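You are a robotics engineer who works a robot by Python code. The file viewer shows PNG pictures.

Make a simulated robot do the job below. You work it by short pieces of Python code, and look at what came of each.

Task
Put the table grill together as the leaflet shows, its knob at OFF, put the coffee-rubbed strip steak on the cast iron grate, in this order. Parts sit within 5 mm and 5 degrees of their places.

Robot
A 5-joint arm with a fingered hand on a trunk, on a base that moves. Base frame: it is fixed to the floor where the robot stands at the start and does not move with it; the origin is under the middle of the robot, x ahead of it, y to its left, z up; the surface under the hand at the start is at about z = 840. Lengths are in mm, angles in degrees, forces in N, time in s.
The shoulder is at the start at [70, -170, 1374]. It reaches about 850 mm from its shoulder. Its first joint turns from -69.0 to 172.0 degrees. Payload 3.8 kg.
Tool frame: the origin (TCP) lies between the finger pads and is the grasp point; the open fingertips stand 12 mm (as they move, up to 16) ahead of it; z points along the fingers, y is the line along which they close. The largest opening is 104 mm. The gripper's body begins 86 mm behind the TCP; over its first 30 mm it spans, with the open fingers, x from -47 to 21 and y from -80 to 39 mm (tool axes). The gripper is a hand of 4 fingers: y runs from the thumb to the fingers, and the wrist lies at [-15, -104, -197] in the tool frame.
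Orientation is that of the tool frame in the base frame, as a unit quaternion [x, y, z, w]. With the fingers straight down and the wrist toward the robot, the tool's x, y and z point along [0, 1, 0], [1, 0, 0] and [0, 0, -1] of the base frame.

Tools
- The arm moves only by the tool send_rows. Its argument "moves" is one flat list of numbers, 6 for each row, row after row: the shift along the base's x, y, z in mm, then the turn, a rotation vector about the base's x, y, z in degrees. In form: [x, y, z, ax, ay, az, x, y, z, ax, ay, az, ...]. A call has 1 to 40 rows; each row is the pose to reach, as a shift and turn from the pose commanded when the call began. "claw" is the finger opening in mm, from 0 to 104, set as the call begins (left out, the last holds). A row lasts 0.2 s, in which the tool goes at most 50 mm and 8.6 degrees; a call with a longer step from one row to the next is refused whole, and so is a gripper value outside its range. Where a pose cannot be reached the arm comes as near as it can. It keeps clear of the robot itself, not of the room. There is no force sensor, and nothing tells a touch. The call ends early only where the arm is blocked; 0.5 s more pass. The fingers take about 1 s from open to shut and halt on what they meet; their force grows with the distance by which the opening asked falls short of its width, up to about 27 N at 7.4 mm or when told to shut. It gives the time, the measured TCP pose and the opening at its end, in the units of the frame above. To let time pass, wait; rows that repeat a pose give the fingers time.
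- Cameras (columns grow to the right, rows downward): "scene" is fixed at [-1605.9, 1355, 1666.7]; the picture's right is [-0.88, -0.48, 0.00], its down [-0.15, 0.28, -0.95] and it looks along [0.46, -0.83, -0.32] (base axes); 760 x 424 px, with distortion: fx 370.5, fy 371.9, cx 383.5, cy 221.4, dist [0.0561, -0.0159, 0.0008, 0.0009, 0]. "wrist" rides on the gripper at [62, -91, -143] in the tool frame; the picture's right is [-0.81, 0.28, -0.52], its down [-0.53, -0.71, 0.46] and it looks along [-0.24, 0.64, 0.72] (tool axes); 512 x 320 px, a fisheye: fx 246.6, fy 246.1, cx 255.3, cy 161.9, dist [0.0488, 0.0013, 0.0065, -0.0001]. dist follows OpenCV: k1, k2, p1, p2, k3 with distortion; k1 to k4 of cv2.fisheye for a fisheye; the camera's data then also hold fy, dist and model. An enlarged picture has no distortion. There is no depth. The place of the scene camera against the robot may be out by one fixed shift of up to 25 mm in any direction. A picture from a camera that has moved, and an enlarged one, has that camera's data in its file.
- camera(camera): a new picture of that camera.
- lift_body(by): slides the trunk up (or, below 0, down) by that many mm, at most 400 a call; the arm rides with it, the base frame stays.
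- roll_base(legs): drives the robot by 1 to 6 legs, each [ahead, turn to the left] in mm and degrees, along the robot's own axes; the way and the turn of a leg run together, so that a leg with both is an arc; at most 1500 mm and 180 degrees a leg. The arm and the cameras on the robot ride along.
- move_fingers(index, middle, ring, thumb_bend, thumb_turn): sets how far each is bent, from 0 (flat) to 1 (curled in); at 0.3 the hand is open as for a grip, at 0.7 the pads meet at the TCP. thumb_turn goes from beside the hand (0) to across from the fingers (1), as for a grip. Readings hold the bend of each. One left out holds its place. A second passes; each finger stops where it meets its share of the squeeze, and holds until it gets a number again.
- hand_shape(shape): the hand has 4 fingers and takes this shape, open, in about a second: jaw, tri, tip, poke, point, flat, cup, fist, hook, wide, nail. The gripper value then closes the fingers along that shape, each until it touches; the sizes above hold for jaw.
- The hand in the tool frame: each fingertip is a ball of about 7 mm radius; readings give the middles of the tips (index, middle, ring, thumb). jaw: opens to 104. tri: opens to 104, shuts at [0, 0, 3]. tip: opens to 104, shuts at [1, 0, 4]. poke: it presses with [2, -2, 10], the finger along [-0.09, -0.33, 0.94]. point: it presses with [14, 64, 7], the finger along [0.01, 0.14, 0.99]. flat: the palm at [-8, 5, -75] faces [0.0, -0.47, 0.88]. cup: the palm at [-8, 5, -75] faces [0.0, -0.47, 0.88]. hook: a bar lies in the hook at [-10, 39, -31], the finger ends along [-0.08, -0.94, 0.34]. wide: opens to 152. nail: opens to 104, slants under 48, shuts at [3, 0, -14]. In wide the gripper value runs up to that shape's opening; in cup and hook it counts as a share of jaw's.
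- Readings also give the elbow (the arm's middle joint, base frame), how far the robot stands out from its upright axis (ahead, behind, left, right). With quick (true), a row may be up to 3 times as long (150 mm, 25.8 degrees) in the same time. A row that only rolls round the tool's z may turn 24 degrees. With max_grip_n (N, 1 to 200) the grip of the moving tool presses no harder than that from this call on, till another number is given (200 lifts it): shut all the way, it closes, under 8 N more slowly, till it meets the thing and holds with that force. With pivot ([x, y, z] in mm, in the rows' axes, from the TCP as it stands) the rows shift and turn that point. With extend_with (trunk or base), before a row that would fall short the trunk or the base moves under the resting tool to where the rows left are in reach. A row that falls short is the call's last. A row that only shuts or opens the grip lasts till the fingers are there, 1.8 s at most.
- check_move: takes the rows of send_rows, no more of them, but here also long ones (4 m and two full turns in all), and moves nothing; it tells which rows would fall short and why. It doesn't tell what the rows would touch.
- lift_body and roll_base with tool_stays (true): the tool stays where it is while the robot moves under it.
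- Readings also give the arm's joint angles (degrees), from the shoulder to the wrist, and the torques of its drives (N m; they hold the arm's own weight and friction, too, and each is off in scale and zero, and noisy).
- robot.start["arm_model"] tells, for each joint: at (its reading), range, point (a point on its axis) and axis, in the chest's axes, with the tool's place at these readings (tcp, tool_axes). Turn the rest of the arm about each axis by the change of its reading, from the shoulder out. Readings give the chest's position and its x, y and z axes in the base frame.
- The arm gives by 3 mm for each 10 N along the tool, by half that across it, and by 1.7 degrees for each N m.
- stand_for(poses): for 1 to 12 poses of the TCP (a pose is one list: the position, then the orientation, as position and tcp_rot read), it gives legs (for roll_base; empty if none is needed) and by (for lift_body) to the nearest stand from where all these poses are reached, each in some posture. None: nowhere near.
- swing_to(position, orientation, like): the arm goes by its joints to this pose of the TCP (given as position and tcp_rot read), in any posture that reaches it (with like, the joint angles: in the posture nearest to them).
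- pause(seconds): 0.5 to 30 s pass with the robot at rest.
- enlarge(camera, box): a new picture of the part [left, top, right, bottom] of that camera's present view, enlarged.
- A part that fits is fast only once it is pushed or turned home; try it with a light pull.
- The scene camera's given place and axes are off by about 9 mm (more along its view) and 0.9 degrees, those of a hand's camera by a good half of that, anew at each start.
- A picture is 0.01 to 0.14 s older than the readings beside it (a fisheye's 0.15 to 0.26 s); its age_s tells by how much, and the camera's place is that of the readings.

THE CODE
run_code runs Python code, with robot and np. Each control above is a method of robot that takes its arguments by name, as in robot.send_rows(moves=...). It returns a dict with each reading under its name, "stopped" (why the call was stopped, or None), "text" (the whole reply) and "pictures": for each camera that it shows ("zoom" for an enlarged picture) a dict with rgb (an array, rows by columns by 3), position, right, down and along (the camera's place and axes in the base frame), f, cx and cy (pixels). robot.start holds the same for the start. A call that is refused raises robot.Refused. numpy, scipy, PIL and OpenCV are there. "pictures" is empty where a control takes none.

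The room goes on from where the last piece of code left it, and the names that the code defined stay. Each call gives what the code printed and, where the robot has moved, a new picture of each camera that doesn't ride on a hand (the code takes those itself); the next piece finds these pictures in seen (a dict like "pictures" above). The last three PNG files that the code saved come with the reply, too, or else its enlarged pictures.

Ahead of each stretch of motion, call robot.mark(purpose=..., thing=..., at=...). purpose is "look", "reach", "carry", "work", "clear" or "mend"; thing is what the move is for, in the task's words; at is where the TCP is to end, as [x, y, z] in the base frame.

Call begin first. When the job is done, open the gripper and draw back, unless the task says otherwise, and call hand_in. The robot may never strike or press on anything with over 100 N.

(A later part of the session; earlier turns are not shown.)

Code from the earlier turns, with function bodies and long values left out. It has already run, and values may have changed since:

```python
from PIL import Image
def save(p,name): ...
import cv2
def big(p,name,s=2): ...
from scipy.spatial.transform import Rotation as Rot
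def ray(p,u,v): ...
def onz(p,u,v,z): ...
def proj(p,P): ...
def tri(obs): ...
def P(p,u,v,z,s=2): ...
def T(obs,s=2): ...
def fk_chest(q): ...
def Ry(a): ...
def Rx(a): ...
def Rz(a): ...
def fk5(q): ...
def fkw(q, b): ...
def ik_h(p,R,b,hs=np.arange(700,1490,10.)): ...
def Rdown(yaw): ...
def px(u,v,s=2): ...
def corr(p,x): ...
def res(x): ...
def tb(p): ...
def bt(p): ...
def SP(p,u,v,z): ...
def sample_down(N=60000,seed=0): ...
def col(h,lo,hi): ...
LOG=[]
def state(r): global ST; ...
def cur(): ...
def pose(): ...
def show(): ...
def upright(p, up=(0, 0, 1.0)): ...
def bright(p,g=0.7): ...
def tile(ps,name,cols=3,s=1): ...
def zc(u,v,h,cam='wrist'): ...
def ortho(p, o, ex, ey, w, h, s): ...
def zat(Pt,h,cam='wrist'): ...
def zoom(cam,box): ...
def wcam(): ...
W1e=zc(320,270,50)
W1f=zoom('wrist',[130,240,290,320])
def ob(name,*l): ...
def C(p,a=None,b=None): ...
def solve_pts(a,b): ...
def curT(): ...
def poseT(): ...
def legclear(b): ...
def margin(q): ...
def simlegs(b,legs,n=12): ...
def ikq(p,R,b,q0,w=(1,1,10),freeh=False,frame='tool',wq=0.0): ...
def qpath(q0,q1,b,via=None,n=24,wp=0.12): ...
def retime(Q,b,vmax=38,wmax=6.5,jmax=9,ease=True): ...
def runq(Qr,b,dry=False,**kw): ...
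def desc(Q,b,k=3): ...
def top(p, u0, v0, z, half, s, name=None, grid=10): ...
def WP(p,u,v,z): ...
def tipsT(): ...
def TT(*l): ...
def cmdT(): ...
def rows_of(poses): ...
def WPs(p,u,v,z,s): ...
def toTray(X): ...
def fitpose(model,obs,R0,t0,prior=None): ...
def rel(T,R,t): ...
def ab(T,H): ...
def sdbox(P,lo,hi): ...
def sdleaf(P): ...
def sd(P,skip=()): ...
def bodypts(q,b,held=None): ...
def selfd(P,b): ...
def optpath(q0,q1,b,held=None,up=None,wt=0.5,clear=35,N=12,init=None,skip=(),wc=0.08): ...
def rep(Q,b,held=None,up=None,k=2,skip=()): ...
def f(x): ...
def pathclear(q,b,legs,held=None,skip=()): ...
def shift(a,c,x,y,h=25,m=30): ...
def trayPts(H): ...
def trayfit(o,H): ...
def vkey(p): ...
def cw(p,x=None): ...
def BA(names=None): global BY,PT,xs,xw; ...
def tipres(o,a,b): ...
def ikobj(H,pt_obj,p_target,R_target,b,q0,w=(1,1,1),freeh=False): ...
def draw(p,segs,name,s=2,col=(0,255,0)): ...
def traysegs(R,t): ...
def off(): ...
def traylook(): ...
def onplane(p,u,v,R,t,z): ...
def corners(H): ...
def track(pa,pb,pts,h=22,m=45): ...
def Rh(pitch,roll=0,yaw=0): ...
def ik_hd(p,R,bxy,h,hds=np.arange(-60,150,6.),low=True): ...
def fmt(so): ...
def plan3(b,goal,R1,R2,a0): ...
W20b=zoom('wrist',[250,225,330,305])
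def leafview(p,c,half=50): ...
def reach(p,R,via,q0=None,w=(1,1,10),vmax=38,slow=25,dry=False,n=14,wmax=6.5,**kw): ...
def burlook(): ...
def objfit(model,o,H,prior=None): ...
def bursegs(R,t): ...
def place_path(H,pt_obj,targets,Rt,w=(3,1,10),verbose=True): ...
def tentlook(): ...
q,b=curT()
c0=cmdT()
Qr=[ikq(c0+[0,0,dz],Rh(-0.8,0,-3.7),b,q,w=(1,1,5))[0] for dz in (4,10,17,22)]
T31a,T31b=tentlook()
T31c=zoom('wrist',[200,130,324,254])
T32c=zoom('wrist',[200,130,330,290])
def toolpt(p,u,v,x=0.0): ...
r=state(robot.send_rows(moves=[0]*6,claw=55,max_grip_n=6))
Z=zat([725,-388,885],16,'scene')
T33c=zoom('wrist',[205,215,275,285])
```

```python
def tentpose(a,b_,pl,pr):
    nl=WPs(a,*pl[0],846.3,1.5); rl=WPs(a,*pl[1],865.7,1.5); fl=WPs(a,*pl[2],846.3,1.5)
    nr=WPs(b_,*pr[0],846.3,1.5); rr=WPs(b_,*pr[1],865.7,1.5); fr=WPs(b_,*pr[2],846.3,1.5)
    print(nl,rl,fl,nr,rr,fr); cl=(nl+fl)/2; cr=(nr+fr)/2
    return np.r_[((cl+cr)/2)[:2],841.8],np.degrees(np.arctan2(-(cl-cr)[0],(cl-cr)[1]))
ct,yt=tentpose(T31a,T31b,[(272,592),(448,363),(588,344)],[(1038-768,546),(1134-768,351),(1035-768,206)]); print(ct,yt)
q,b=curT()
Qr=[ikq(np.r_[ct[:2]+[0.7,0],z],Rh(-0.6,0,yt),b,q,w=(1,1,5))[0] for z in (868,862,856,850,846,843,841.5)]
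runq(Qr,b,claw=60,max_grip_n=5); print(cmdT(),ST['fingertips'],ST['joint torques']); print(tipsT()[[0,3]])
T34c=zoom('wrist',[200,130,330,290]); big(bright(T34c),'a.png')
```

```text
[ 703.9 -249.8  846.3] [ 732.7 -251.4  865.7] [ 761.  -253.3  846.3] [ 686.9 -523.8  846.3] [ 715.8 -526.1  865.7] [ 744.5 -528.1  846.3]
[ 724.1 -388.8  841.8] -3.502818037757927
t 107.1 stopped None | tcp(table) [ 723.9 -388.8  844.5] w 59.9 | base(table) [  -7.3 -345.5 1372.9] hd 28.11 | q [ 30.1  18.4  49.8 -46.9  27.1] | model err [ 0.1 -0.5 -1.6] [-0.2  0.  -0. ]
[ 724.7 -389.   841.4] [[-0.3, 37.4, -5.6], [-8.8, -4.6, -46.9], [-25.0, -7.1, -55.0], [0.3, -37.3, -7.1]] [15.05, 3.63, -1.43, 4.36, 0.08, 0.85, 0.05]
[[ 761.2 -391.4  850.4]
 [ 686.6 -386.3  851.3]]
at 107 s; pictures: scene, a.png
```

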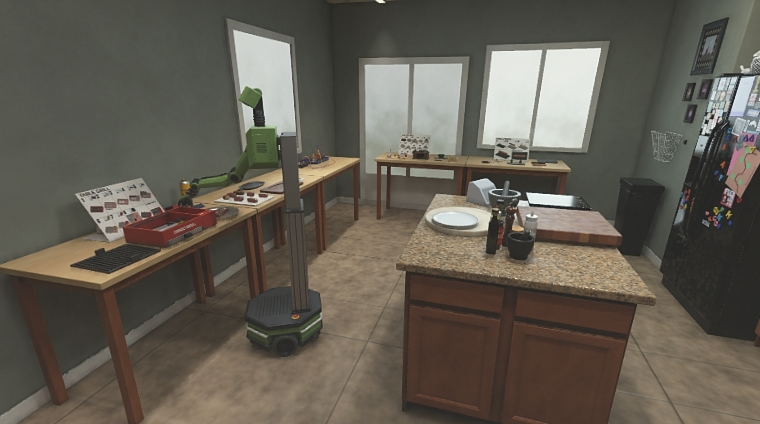

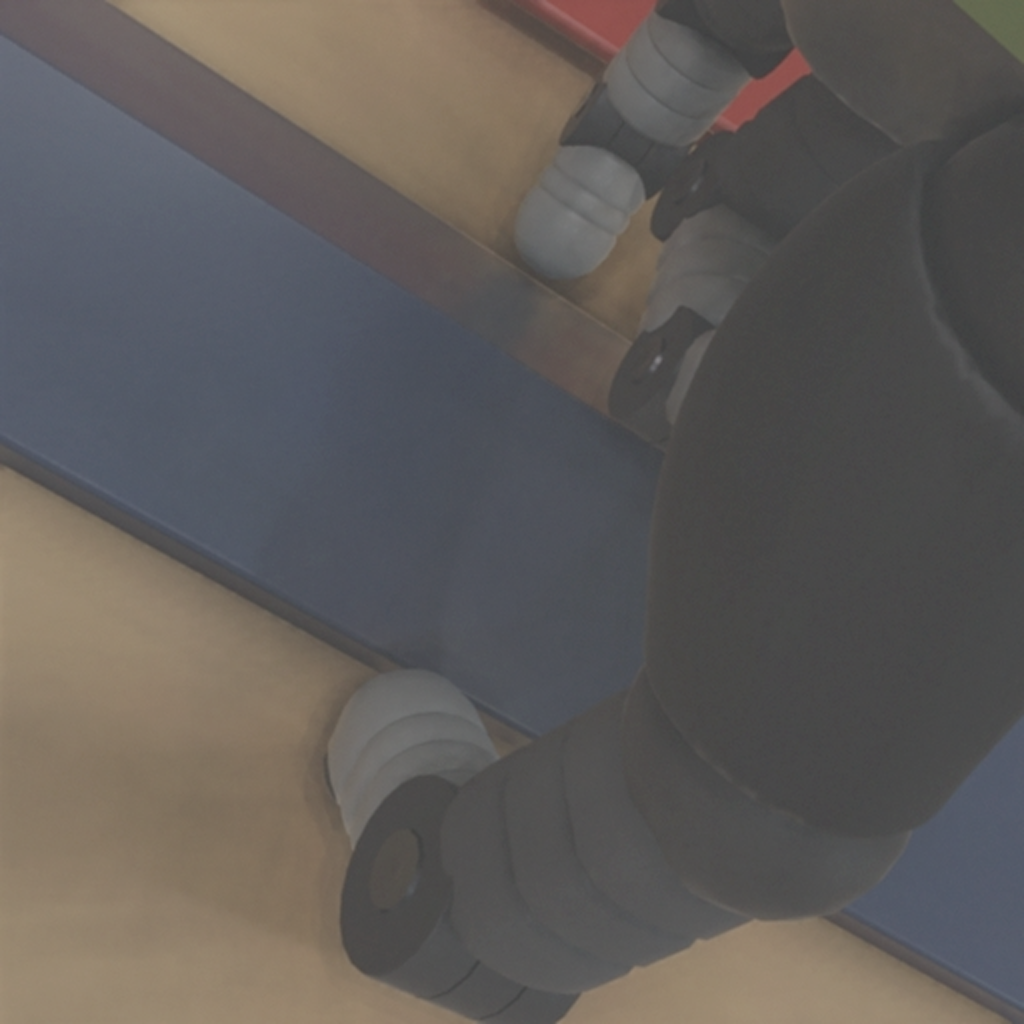

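```python
q,b=curT(); c0=cmdT()
Qr=[ikq(c0+[0,0,dz],Rh(-0.6,0,yt),b,q,w=(1,1,5))[0] for dz in (-1,-2,-3,-3,-3)]
runq(Qr,b,claw=0,max_grip_n=5); print(cmdT(),ST['fingertips'],ST['bend'],ST['joint torques']); print(tipsT()[[0,3]])
T35c=zoom('wrist',[200,130,330,290]); big(bright(T35c),'a.png'); T35a,T35b=tentlook(); T35=poseT(); tile([bright(T35a),bright(T35b)],'b.png',2,1.5)
```

```text
t 108.6 stopped None | tcp(table) [ 725.7 -389.6  841.8] w 49.4 | base(table) [  -8.5 -344.5 1373.2] hd 28.11 | q [ 30.6  18.3  48.4 -45.8  27. ] | model err [-1.8  1.4 -1.1] [-0.   0.3  0. ]
[ 724.9 -389.   838.8] [[-0.2, 33.1, -8.2], [-9.2, -4.3, -53.6], [-24.7, -6.5, -60.9], [0.7, -28.5, -14.5]] [0.56, 0.97, 0.99, 0.4, 1.0] [12.9, 3.33, -1.14, 4.17, 0.06, 0.46, 0.12]
[[ 758.6 -391.8  850.4]
 [ 697.1 -387.3  855.9]]
at 109 s; pictures: scene, a.png, b.png
```

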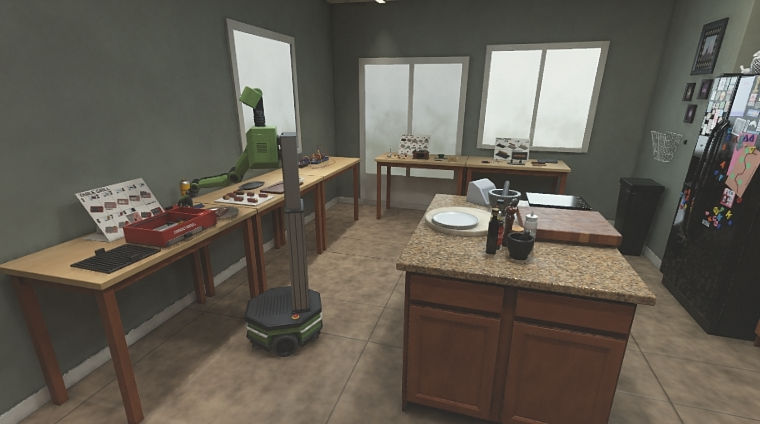

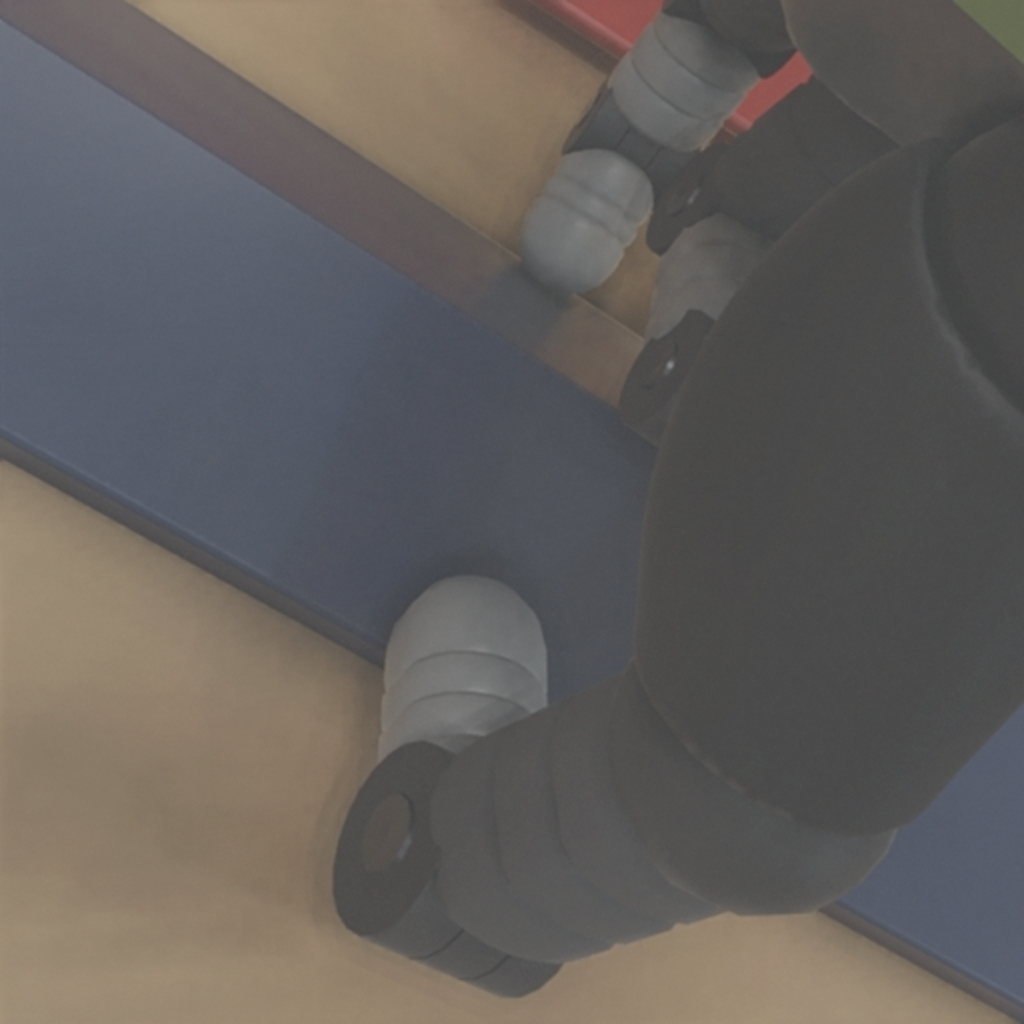

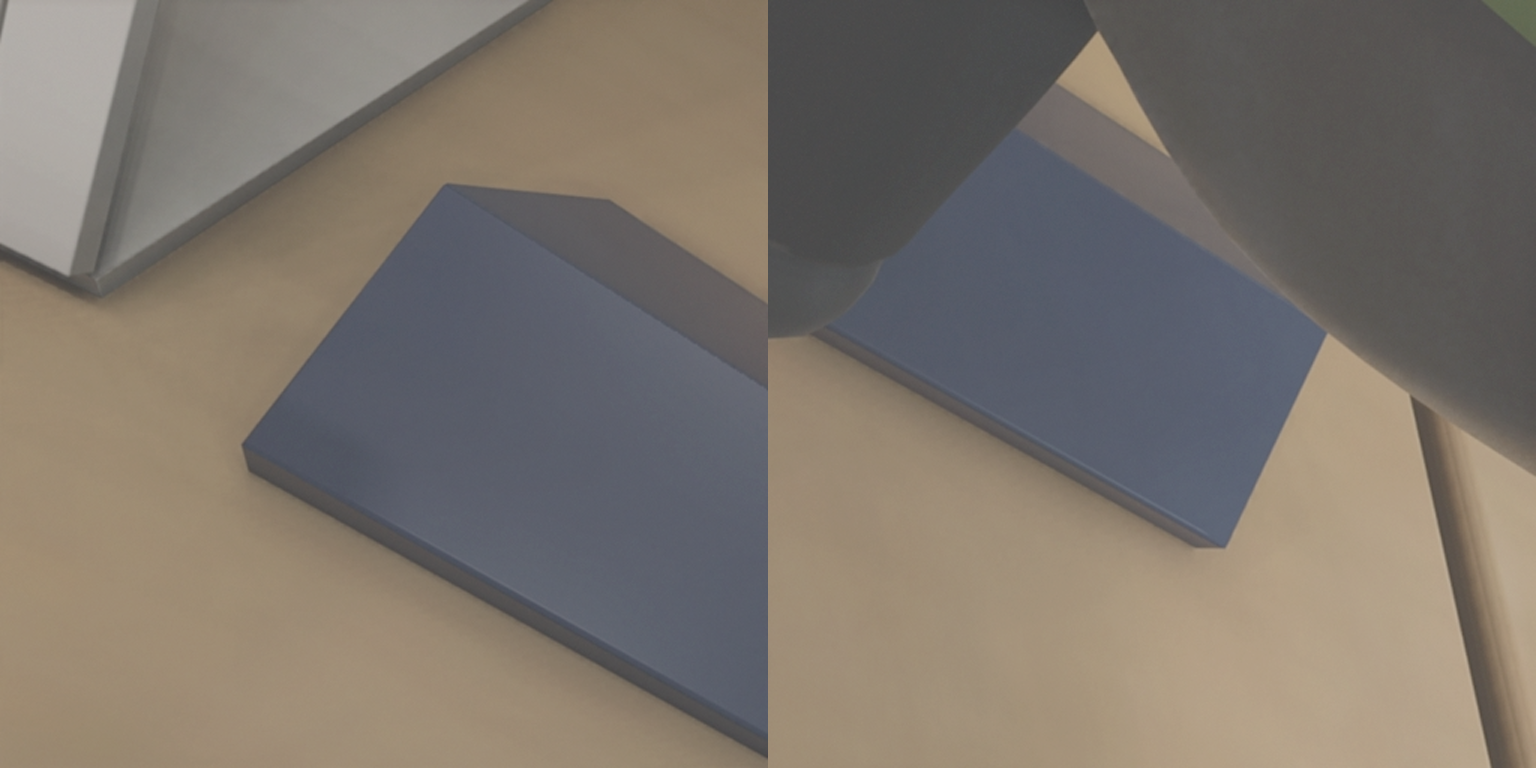

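```python
G=zoom('wrist',[370,230,450,320]); G2=W20b
tile([top(G,690,-596,841.7,40,9.5,grid=5),top(W20b,650,-590,841.7,40,9.5,grid=5)],'a.png',2)
Z=zat([725,-388,870],12,'scene'); big(bright(Z),'b.png')
im=bright(W1e,.6)['rgb'][290:470,140:320]; Image.fromarray(cv2.resize(im,None,fx=5,fy=5,interpolation=cv2.INTER_CUBIC)).save('c.png')
```

```text
at 109 s; pictures: a.png, b.png, c.png
```

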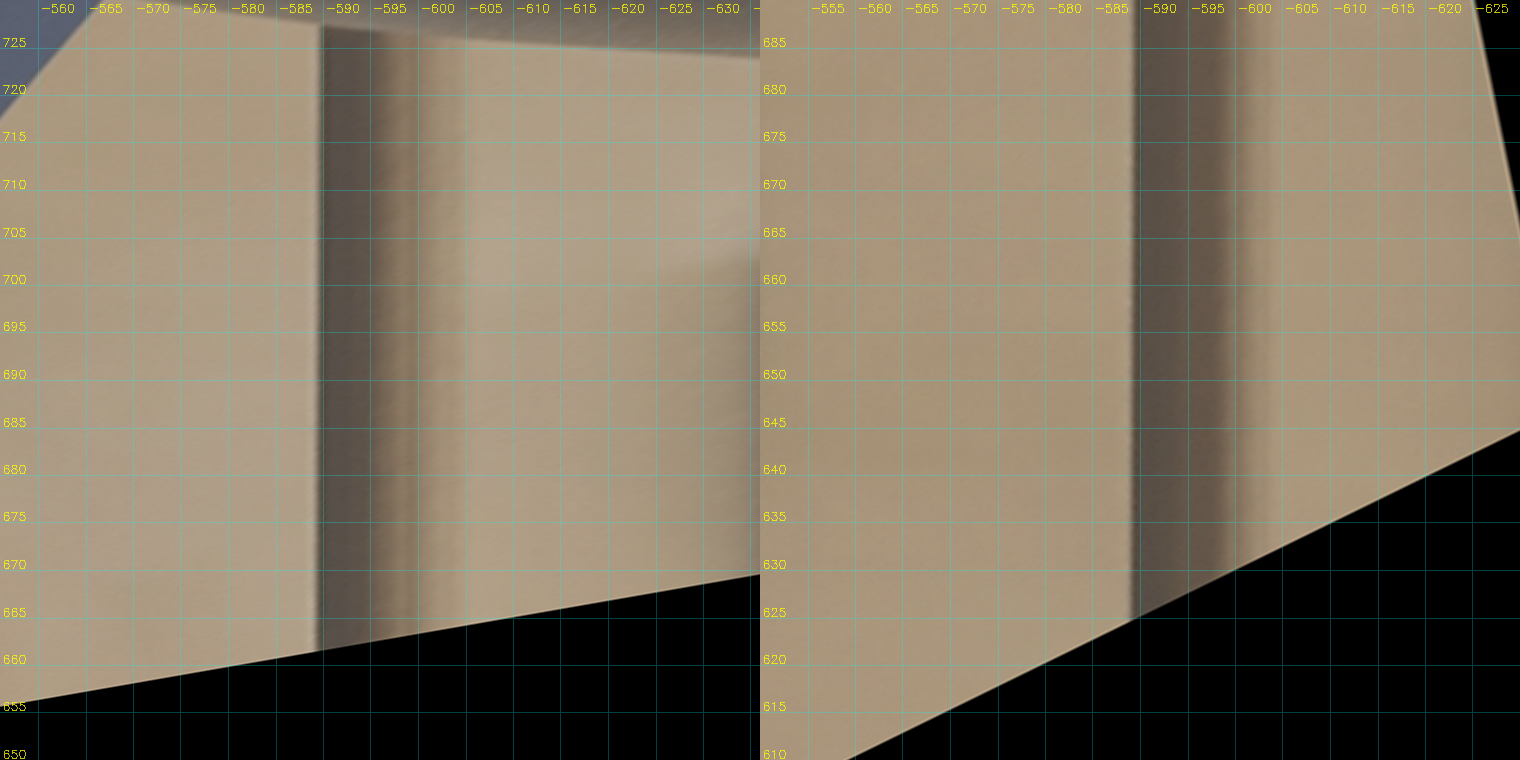

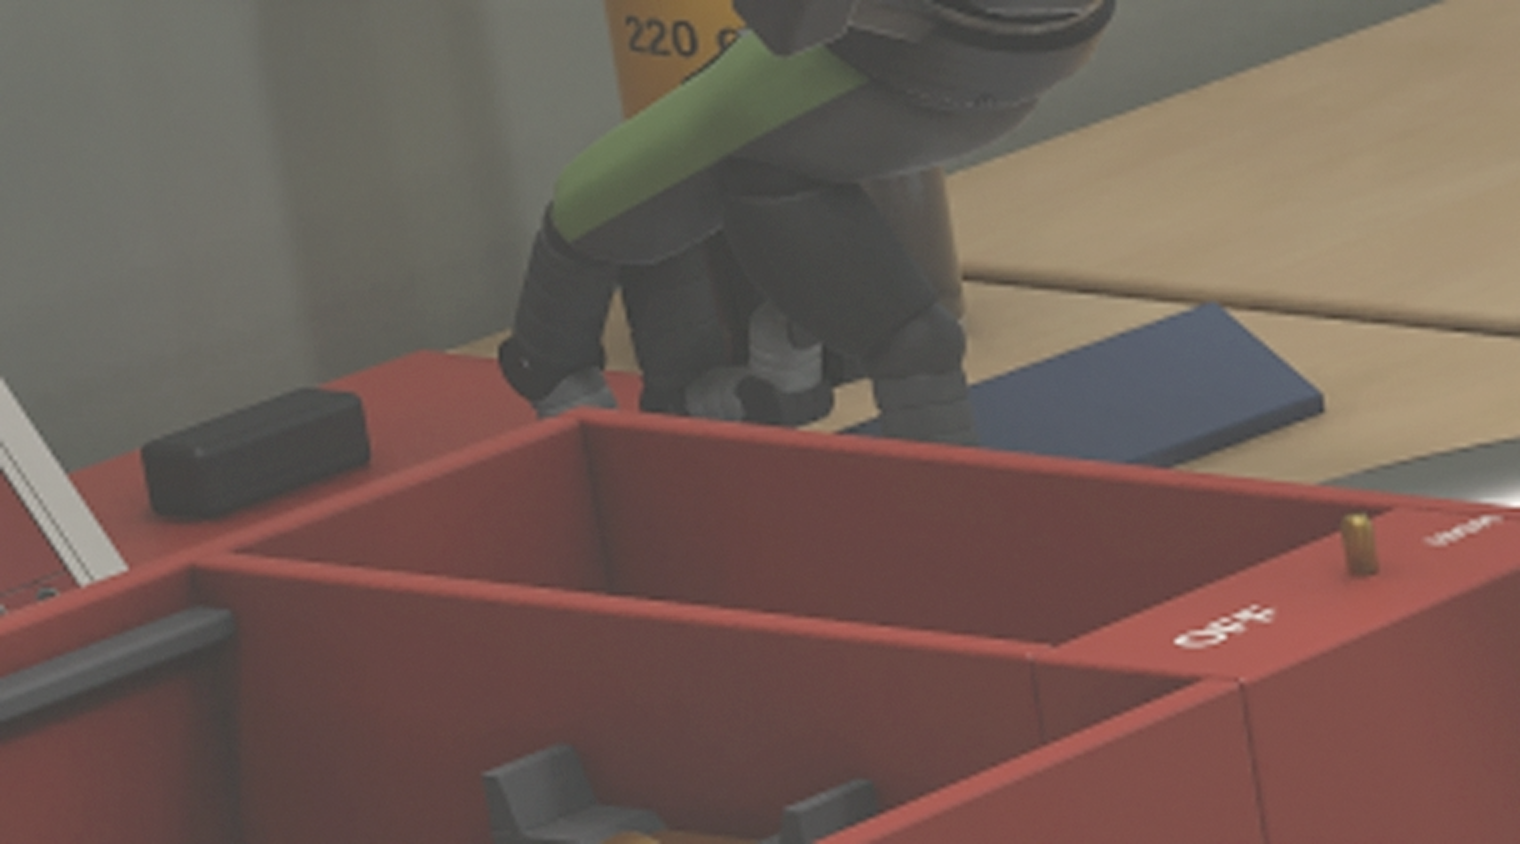

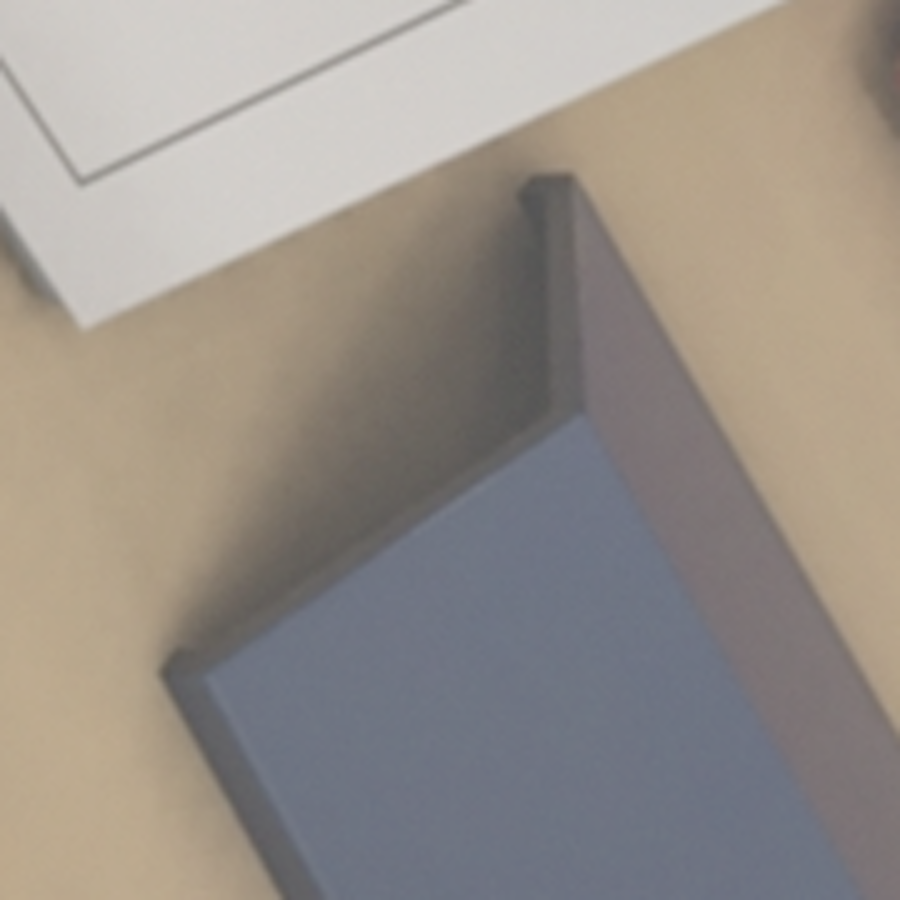

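```python
show()
print(tipsT())
p=wcam()
big(p,'w.png',2.5)
import inspect
```

```text
t 108.6 stopped None | tcp(table) [ 725.7 -389.6  841.8] w 49.4 | base(table) [  -8.5 -344.5 1373.2] hd 28.11 | q [ 30.6  18.3  48.4 -45.8  27. ] | model err [-1.8  1.4 -1.1] [-0.   0.3  0. ]
[[ 758.6 -391.8  850.4]
 [ 720.1 -398.8  895.3]
 [ 716.9 -414.2  902.5]
 [ 697.1 -387.3  855.9]]
at 109 s; pictures: w.png
```

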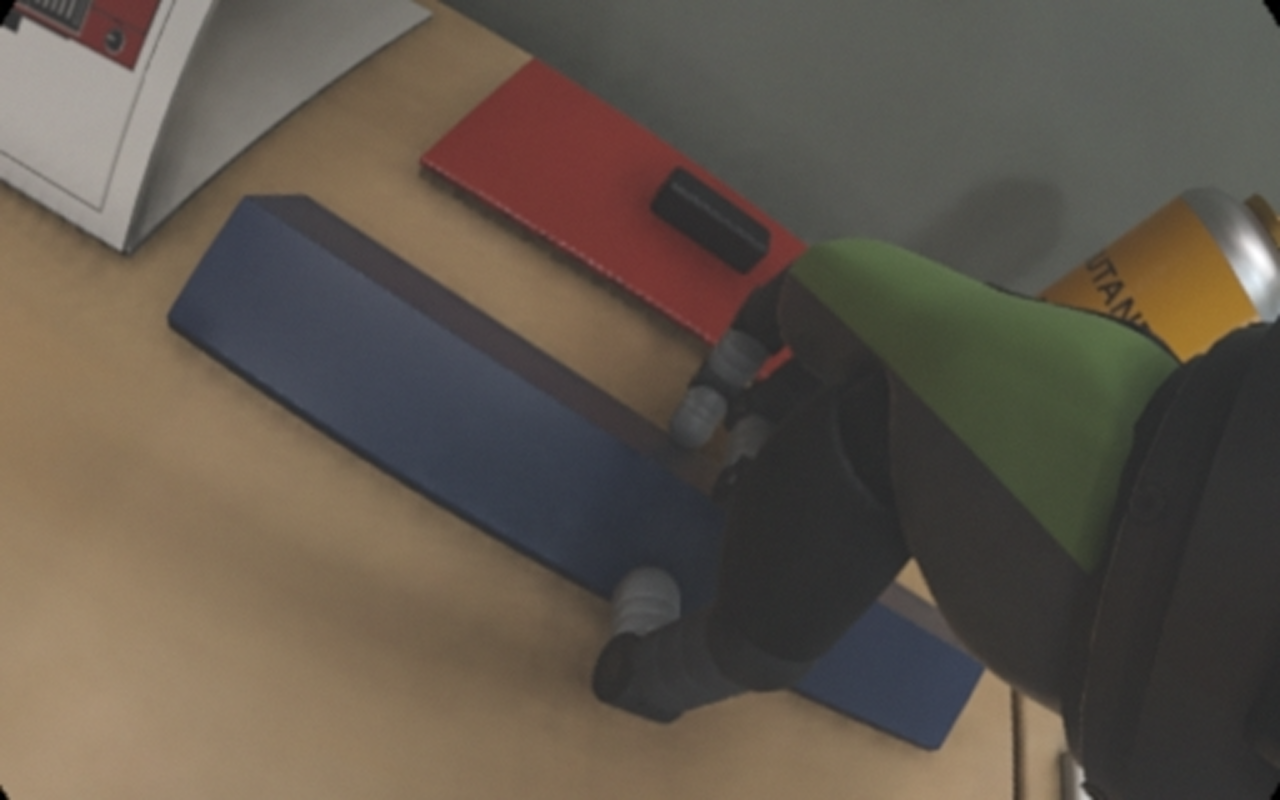

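```python
print(LOG[-1].keys())
keep=ST
for L in LOG[-16:]:
    ST=L
    try:
        tp=tipsT(); pT=poseT()
        print(round(L['time'],1) if 'time' in L else '', np.round(pT[0],1), L.get('opening',L.get('claw',L.get('width'))), '| idx',np.round(tp[0],1),'mid',np.round(tp[1],1),'th',np.round(tp[3],1))
    except Exception as e: print('err',e)
ST=keep
print(ST['text'][:1200])
a=zoom('wrist',[255,135,315,195]); b_=zoom('wrist',[225,215,295,285])
tile([bright(a,2.0),bright(b_,2.0)],'t.png',2,1.5)
```

```text
dict_keys(['stopped', 'time_s', 'position', 'tcp_rot', 'width', 'shape', 'bend', 'fingertips', 'joint angles', 'joint torques', 'elbow', "joints allow a turn about the tool's z of", 'trunk travel left (down, up)', 'robot x, y, heading', 'stands out', 'chest position', 'chest axes'])
 [472.9  40.3 917.1] 16.6 | idx [487.2  45.6 913.1] mid [487.7  29.5 912.5] th [455.7  39.4 914.9]
 [470.5  42.5 894.7] 17.3 | idx [484.7  47.9 890.4] mid [485.3  31.8 889.7] th [454.5  42.7 892.9]
 [470.1  30.1 999.4] 39.3 | idx [498.6  35.8 996. ] mid [497.7  19.6 996.9] th [441.8  28.6 995.6]
 [470.1  30.2 999. ] 98.3 | idx [525.9  39.3 996.2] mid [528.9  23.1 998.8] th [411.2  28.9 994.5]
 [ 563.  -554.6  998.6] 98.4 | idx [ 600.1 -597.1  995.8] mid [ 588.9 -609.   997.5] th [ 530.2 -505.   993.4]
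 [ 726.6 -389.4  857.2] 76.6 | idx [ 772.9 -384.3  854.5] mid [ 771.1 -401.9  853.7] th [ 681.1 -386.4  852.9]
 [ 725.4 -388.2  853.1] 77.0 | idx [ 771.5 -382.6  850. ] mid [ 770.  -400.2  849.2] th [ 679.8 -385.6  849.2]
 [ 726.3 -386.8  855.5] 44.6 | idx [ 756.3 -380.8  851.7] mid [ 755.5 -396.4  851.3] th [ 697.5 -384.8  852.4]
 [ 725.4 -388.4  851.8] 67.8 | idx [ 765.1 -382.1  847.9] mid [ 764.  -398.7  848.1] th [ 682.3 -386.5  848.2]
 [ 725.5 -387.9  853.4] 51.5 | idx [ 760.  -380.7  849.8] mid [ 757.9 -397.6  851.1] th [ 692.7 -385.7  850.4]
 [ 725.2 -388.   872. ] 28.4 | idx [ 746.6 -381.4  867.8] mid [ 746.1 -398.1  868.2] th [ 703.3 -387.2  868.8]
 [ 725.2 -387.6  872. ] 93.0 | idx [ 783.4 -389.5  870.5] mid [ 720.9 -395.9  918. ] th [ 668.3 -384.7  869.2]
 [ 725.3 -387.7  872. ] 64.5 | idx [ 760.9 -389.3  872.9] mid [ 719.9 -396.   919.8] th [ 688.9 -385.4  873.5]
 [ 725.3 -387.7  872. ] 56.9 | idx [ 756.4 -389.5  879.8] mid [ 719.9 -396.   919.8] th [ 691.8 -385.3  879.8]
 [ 723.9 -388.8  844.5] 59.9 | idx [ 761.2 -391.4  850.4] mid [ 718.4 -397.6  891.3] th [ 686.6 -386.3  851.3]
 [ 725.7 -389.6  841.8] 49.4 | idx [ 758.6 -391.8  850.4] mid [ 720.1 -398.8  895.3] th [ 697.1 -387.3  855.9]
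time_s: 108.6
position: [794.7, -216.4, 841.8]
tcp_rot: [0.646, 0.764, 0.007, 0.002]
width: 49.4
shape: nail
bend: [0.56, 0.97, 0.99, 0.4, 1.0]
fingertips: [[-0.2, 33.1, -8.2], [-9.2, -4.3, -53.6], [-24.7, -6.5, -60.9], [0.7, -28.5, -14.5]]
joint angles: [30.6, 18.3, 0.0, 48.4, 0.0, -45.8, 27.0]
joint torques: [12.9, 3.33, -1.14, 4.17, 0.06, 0.46, 0.12]
elbow: [448.6, -371.9, 1107.5]
joints allow a turn about the tool's z of: [0.0, 0.0]
trunk travel left (down, up): [-825.0, 115.0]
robot x, y, heading: [67.5, -334.8, 41.1]
stands out: [687.0, 272.0, 309.0, 440.0]
chest position: [69.2, -337.6, 1373.2]
chest axes: [[0.7535, 0.6575, 0.0009], [-0.6575, 0.7535, -0.0002], [-0.0008, -0.0004, 1.0]]
at 109 s; pictures: t.png
```

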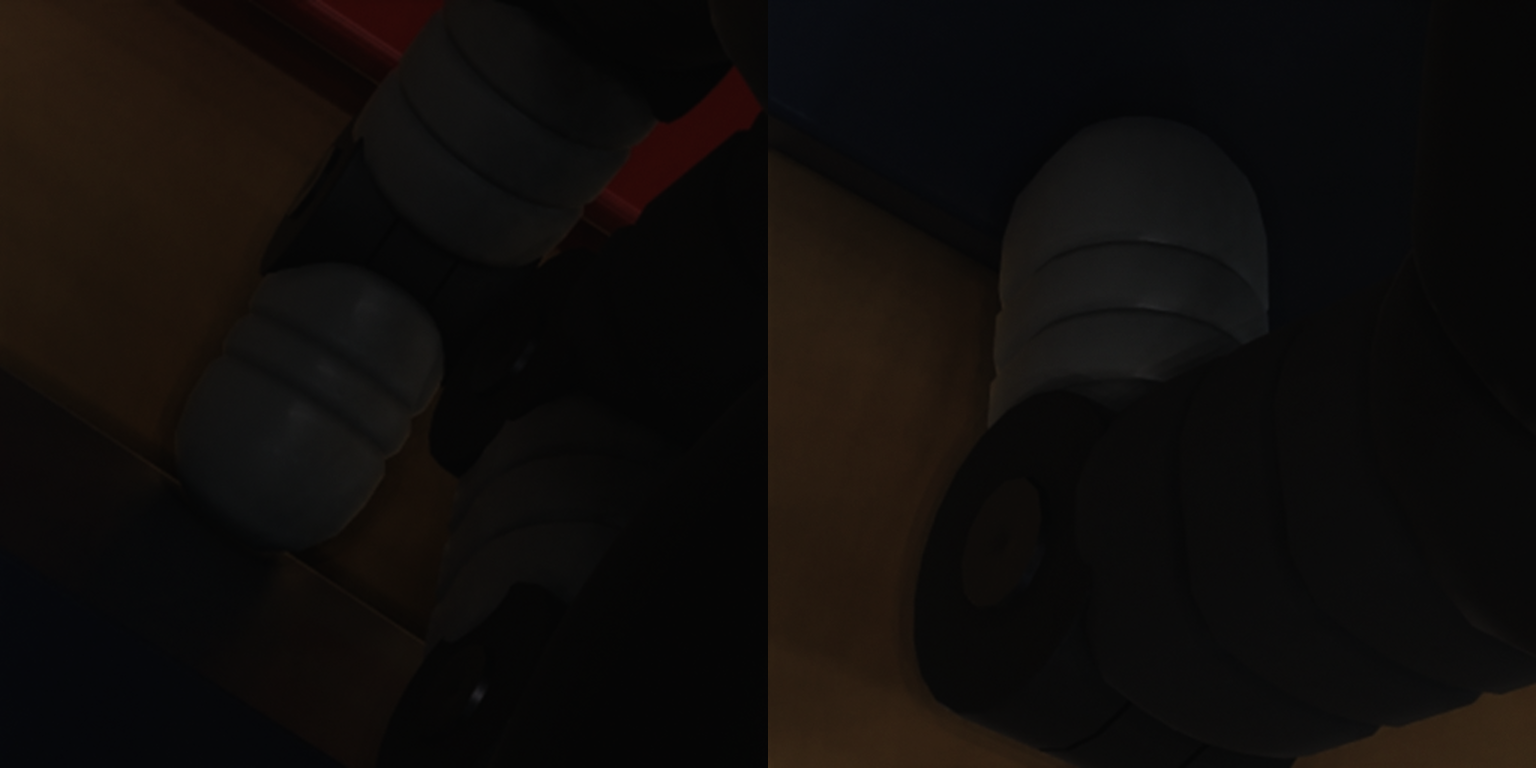

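```python
keep=ST
for L in LOG[-12:]:
    ST=L
    q,b=curT(); pf=fkw(q,b)[0]
    print(L['time_s'],np.round(poseT()[0],1),'fk',np.round(pf,1),'h',b[3],'w',L['width'],L['bend'],L['joint torques'])
ST=keep
for k,v in list(globals().items()):
    if isinstance(v,dict) and 'rgb' in v and 'position' in v:
        pos=tb(np.array(v['position']))
        if abs(pos[0]-634)<25 and abs(pos[1]+327)<25: print(k,np.round(pos,1),v['rgb'].shape,round(v['f']),end=' ; ')
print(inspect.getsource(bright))
```

```text
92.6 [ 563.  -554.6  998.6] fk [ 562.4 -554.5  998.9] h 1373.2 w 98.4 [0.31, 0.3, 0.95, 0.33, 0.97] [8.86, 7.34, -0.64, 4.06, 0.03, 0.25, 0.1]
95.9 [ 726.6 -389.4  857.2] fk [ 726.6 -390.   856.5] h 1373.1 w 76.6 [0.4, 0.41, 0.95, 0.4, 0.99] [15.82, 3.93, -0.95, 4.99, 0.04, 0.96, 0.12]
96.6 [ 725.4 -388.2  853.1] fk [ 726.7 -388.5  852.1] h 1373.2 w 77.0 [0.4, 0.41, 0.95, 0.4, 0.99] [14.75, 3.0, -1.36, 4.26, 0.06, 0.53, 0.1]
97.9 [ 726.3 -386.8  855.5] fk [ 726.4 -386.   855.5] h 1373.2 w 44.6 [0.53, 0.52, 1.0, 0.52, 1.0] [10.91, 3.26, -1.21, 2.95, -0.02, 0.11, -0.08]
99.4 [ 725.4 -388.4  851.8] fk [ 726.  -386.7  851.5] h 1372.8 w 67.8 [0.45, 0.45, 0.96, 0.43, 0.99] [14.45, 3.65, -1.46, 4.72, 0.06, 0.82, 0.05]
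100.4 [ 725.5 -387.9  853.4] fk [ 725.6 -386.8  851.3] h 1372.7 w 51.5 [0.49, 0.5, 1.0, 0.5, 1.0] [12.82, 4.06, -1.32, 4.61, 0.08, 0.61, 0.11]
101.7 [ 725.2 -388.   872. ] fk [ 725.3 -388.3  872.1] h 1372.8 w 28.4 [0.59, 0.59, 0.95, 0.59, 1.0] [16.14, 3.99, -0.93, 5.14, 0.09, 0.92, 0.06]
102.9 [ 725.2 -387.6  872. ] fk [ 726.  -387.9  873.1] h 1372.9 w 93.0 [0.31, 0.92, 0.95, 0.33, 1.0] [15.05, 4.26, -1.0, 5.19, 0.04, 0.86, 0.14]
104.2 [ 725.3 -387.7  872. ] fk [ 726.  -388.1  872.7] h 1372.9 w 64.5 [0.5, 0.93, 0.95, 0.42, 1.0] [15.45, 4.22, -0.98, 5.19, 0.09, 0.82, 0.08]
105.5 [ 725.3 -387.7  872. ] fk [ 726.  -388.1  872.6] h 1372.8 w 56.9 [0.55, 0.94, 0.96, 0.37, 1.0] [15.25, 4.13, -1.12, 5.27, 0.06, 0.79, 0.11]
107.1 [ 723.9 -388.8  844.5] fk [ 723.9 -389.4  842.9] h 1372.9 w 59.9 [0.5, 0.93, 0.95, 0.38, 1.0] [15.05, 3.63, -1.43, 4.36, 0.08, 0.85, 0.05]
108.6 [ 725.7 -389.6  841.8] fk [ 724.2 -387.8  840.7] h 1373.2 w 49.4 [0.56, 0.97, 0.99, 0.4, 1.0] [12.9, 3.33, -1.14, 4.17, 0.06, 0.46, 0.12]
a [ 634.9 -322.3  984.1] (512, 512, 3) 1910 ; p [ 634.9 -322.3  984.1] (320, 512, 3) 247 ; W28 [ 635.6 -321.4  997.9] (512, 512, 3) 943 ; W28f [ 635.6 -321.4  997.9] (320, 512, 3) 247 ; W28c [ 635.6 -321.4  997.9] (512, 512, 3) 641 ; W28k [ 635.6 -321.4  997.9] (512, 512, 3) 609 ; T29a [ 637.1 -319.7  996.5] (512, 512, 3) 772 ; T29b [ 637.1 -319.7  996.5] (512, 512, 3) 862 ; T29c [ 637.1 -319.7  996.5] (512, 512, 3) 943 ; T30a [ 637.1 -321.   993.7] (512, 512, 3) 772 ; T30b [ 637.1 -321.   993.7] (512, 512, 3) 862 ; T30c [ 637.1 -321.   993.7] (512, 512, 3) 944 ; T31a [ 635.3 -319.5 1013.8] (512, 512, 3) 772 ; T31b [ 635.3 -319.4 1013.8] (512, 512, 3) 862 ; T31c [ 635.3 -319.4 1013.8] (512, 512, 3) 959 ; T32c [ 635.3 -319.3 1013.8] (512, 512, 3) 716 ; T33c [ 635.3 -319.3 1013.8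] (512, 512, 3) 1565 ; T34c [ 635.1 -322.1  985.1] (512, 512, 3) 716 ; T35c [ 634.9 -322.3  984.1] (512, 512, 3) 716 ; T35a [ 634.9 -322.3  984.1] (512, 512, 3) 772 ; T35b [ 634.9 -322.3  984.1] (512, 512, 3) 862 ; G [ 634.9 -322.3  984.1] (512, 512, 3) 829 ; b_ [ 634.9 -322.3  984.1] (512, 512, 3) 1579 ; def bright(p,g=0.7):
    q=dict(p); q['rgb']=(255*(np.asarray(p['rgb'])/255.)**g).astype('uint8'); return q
at 109 s; pictures: none, as the robot has not moved
```

```python
import time,datetime
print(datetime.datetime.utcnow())
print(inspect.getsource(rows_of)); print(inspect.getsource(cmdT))
pc,Rc=cmdT(); print(pc, Rot.from_matrix(Rc@Rdown(0).T).as_rotvec(degrees=True))
robot.mark(purpose='mend',thing='heat tent',at=bt([724.7,-388.6,845]).tolist())
def shiftrows(ds):
    "rows: shifts in the table frame from the commanded pose"
    mv=[]
    for d in ds: mv+=list(bt(np.array(d,float))-bt(np.zeros(3)))+[0,0,0]
    return [float(x) for x in mv]
r=state(robot.send_rows(moves=shiftrows([[0,0,12],[0,0,32],[0,0,45]]))); show()
r=state(robot.hand_shape(shape='tri')); show()
print(tipsT())
a,b_=tentlook(); tile([a,b_],'t.png',2,1.5)
```

```text
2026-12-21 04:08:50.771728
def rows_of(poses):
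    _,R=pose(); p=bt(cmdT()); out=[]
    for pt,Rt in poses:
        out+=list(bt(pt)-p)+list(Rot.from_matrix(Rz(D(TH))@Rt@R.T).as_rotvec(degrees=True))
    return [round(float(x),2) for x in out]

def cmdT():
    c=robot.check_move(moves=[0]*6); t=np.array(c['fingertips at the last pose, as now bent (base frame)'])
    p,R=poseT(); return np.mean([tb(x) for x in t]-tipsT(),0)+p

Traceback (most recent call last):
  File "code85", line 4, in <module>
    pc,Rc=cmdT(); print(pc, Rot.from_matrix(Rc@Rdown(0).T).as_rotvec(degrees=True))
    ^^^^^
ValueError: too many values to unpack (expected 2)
at 109 s; pictures: scene
```

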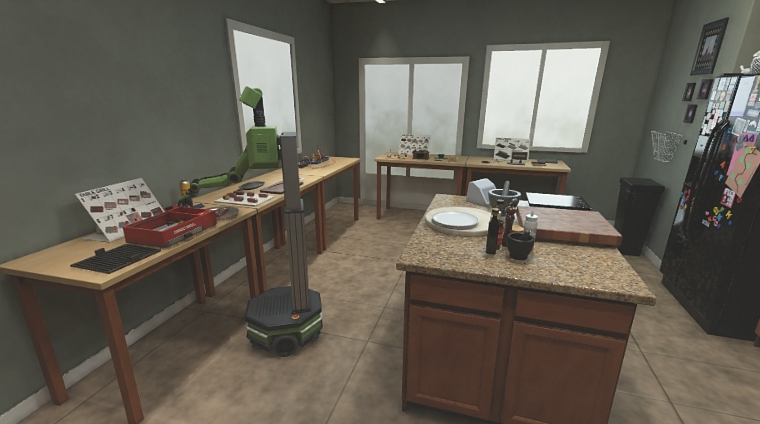

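```python
print(cmdT(), Rot.from_matrix(poseT()[1]@Rdown(0).T).as_rotvec(degrees=True))
robot.mark(purpose='mend',thing='heat tent',at=bt([724.7,-388.6,845]).tolist())
def shiftrows(ds):
    "rows: shifts in the table frame from the commanded pose"
    mv=[]
    for d in ds: mv+=list(bt(np.array(d,float))-bt(np.zeros(3)))+[0,0,0]
    return [float(x) for x in mv]
r=state(robot.send_rows(moves=shiftrows([[0,0,14],[0,0,34],[0,0,44]]))); show()
r=state(robot.hand_shape(shape='tri')); show()
print(tipsT())
a,b_=tentlook(); tile([a,b_],'t.png',2,1.5)
```

```text
[ 724.9 -389.   838.8] [ 0.3 -0.8 -3.4]
t 109.8 stopped None | tcp(table) [ 723.1 -387.6  882.2] w 35.6 | base(table) [  -6.7 -343.8 1372.9] hd 28.12 | q [ 28.4  19.3  60.3 -55.9  27.9] | model err [ 0.4  1.9 -0.8] [ 0.1 -0.1 -0. ]
t 110.8 stopped None | tcp(table) [ 723.4 -387.4  882.1] w 98.2 | base(table) [  -6.6 -343.8 1372.9] hd 28.11 | q [ 28.4  19.3  60.2 -55.9  27.9] | model err [ 0.1  1.1 -1.4] [ 0.   0.  -0.1]
[[ 778.7 -384.4  878.3]
 [ 775.  -400.5  877.4]
 [ 713.4 -410.8  938.1]
 [ 664.3 -382.2  879.7]]
at 111 s; pictures: scene, t.png
```

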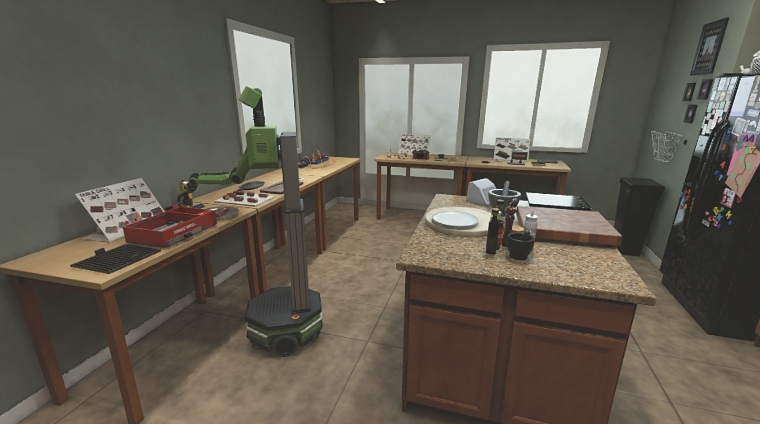

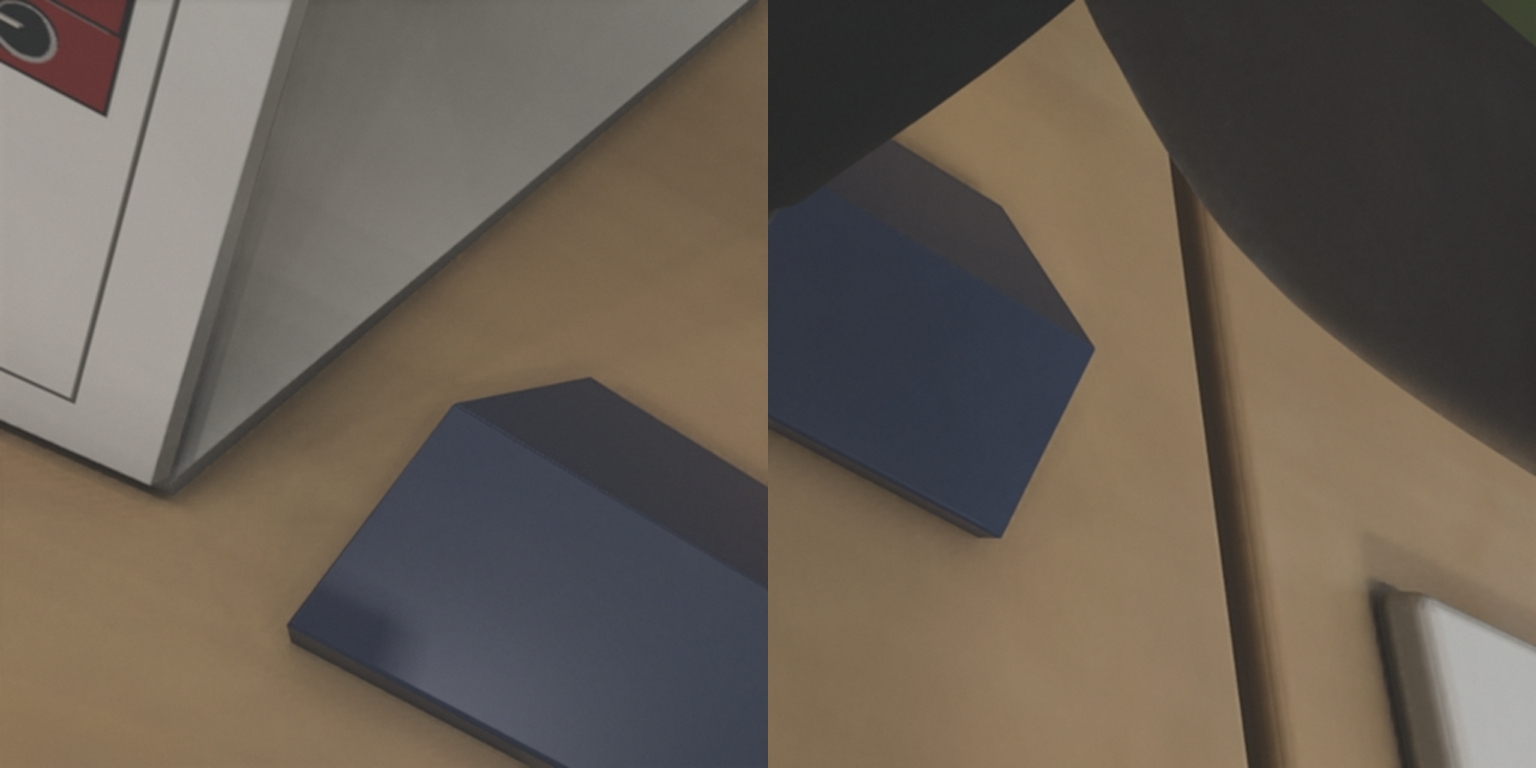

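```python
T36a,T36b=a,b_
c,yw=tentpose(a,b_,[(289,626),(456,404),(590,378)],[(1001-768,536),(1094-768,349),(1002-768,207)])
print(c,yw, cmdT())
```

```text
[ 704.2 -248.6  846.3] [ 733.1 -250.3  865.7] [ 761.4 -252.5  846.3] [ 685.6 -521.9  846.3] [ 714.1 -524.1  865.7] [ 742.6 -526.1  846.3]
[ 723.5 -387.3  841.8] -3.908285623315086 [ 725.  -389.   882.5]
at 111 s; pictures: scene
```

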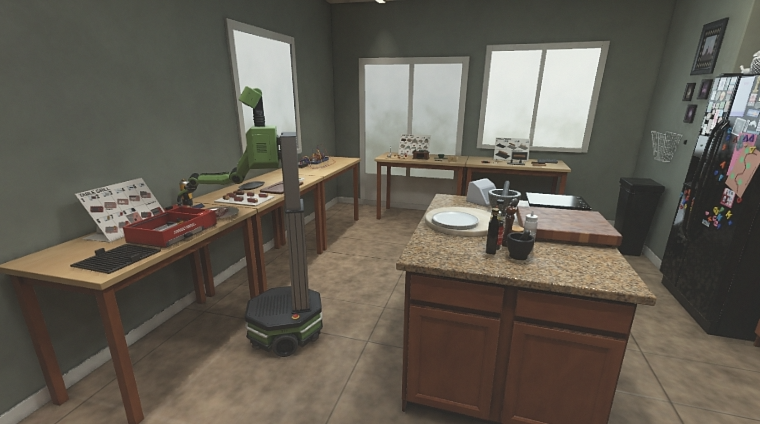

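```python
r=state(robot.send_rows(moves=shiftrows([[0.3,0,-6],[0.6,0,-13],[0.6,0,-21],[0.6,0,-28],[0.6,0,-33],[0.6,0,-37]]),claw=61,max_grip_n=10)); show()
print(tipsT(),ST['joint torques'],ST['bend'],cmdT())
a=zoom('wrist',[225,130,335,290]); big(bright(a),'t.png',2)
```

```text
t 112.4 stopped None | tcp(table) [ 726.6 -385.7  851.4] w 60.9 | base(table) [  -8.  -345.8 1372.2] hd 28.10 | q [ 30.8  18.4  50.3 -48.1  27.2] | model err [ 0.7 -1.  -1.3] [0.  0.1 0. ]
[[ 764.4 -379.2  847.6]
 [ 763.  -397.5  847.2]
 [ 717.5 -410.7  905.9]
 [ 688.1 -384.   848.1]] [11.0, 1.74, -0.95, 2.36, 0.09, 0.06, 0.0] [0.47, 0.47, 0.95, 0.46, 1.0] [ 725.3 -389.   845.7]
at 112 s; pictures: scene, t.png
```

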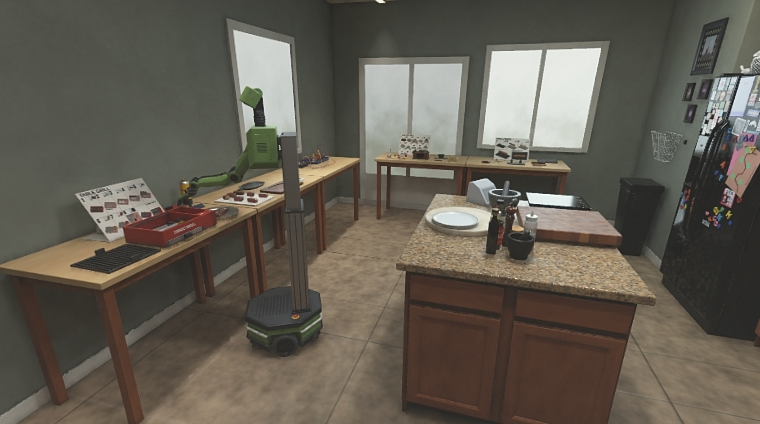

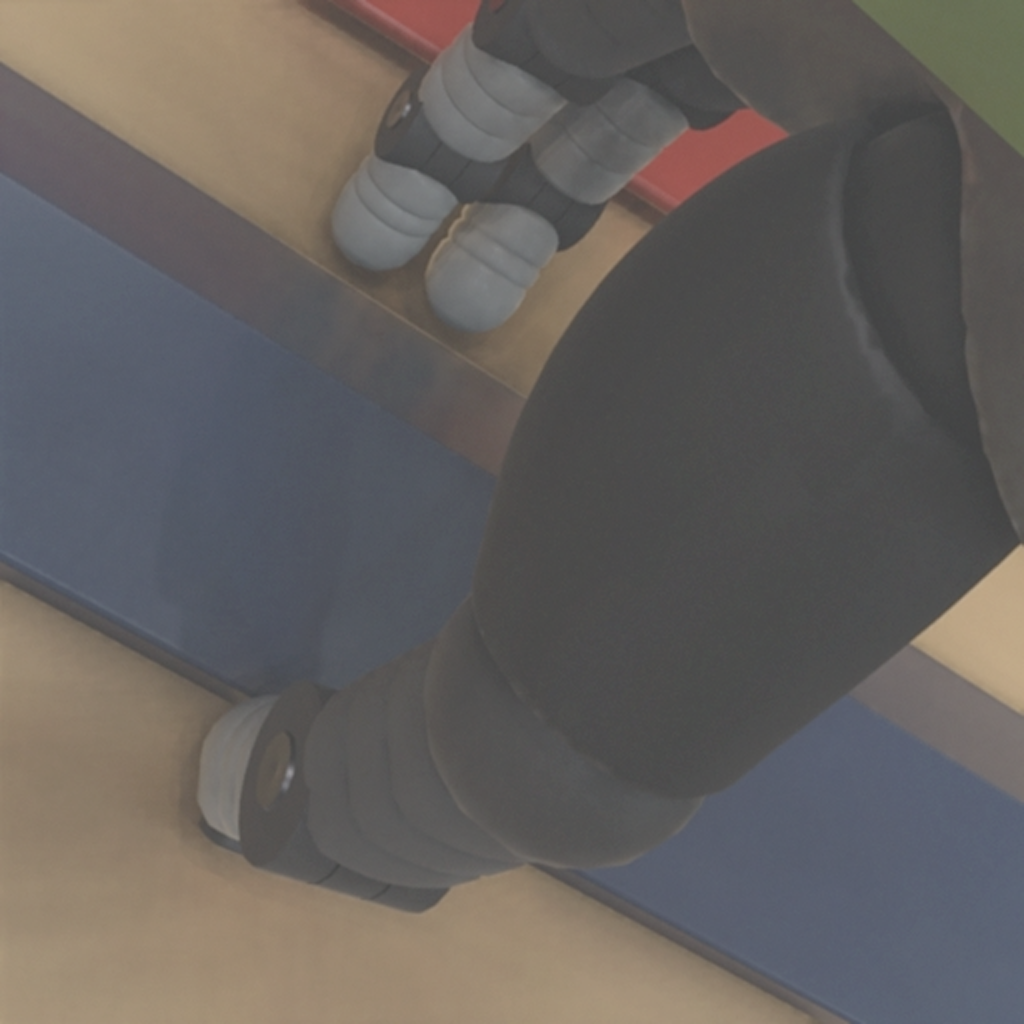

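```python
r=state(robot.send_rows(moves=shiftrows([[0,0,-3],[0,0,-5],[0,0,-5],[0,0,-5]]),claw=0,max_grip_n=7.8)); show()
print(tipsT(),ST['joint torques'],ST['bend'],cmdT())
a=zoom('wrist',[225,130,335,290]); big(bright(a),'t.png',2)
```

```text
t 113.6 stopped None | tcp(table) [ 729.8 -383.7  851.4] w 54.0 | base(table) [ -10.9 -344.4 1372.4] hd 28.11 | q [ 31.5  18.3  48.7 -46.8  26.8] | model err [-2.4 -1.4 -2.6] [ 0.   0.2 -0.1]
[[ 761.8 -378.   847.7]
 [ 758.9 -394.8  848.3]
 [ 720.4 -408.7  905.8]
 [ 689.1 -384.8  848. ]] [5.16, 0.15, -1.12, 0.35, 0.11, -0.94, 0.09] [0.51, 0.53, 0.95, 0.48, 1.0] [ 724.9 -388.7  840.7]
at 114 s; pictures: scene, t.png
```

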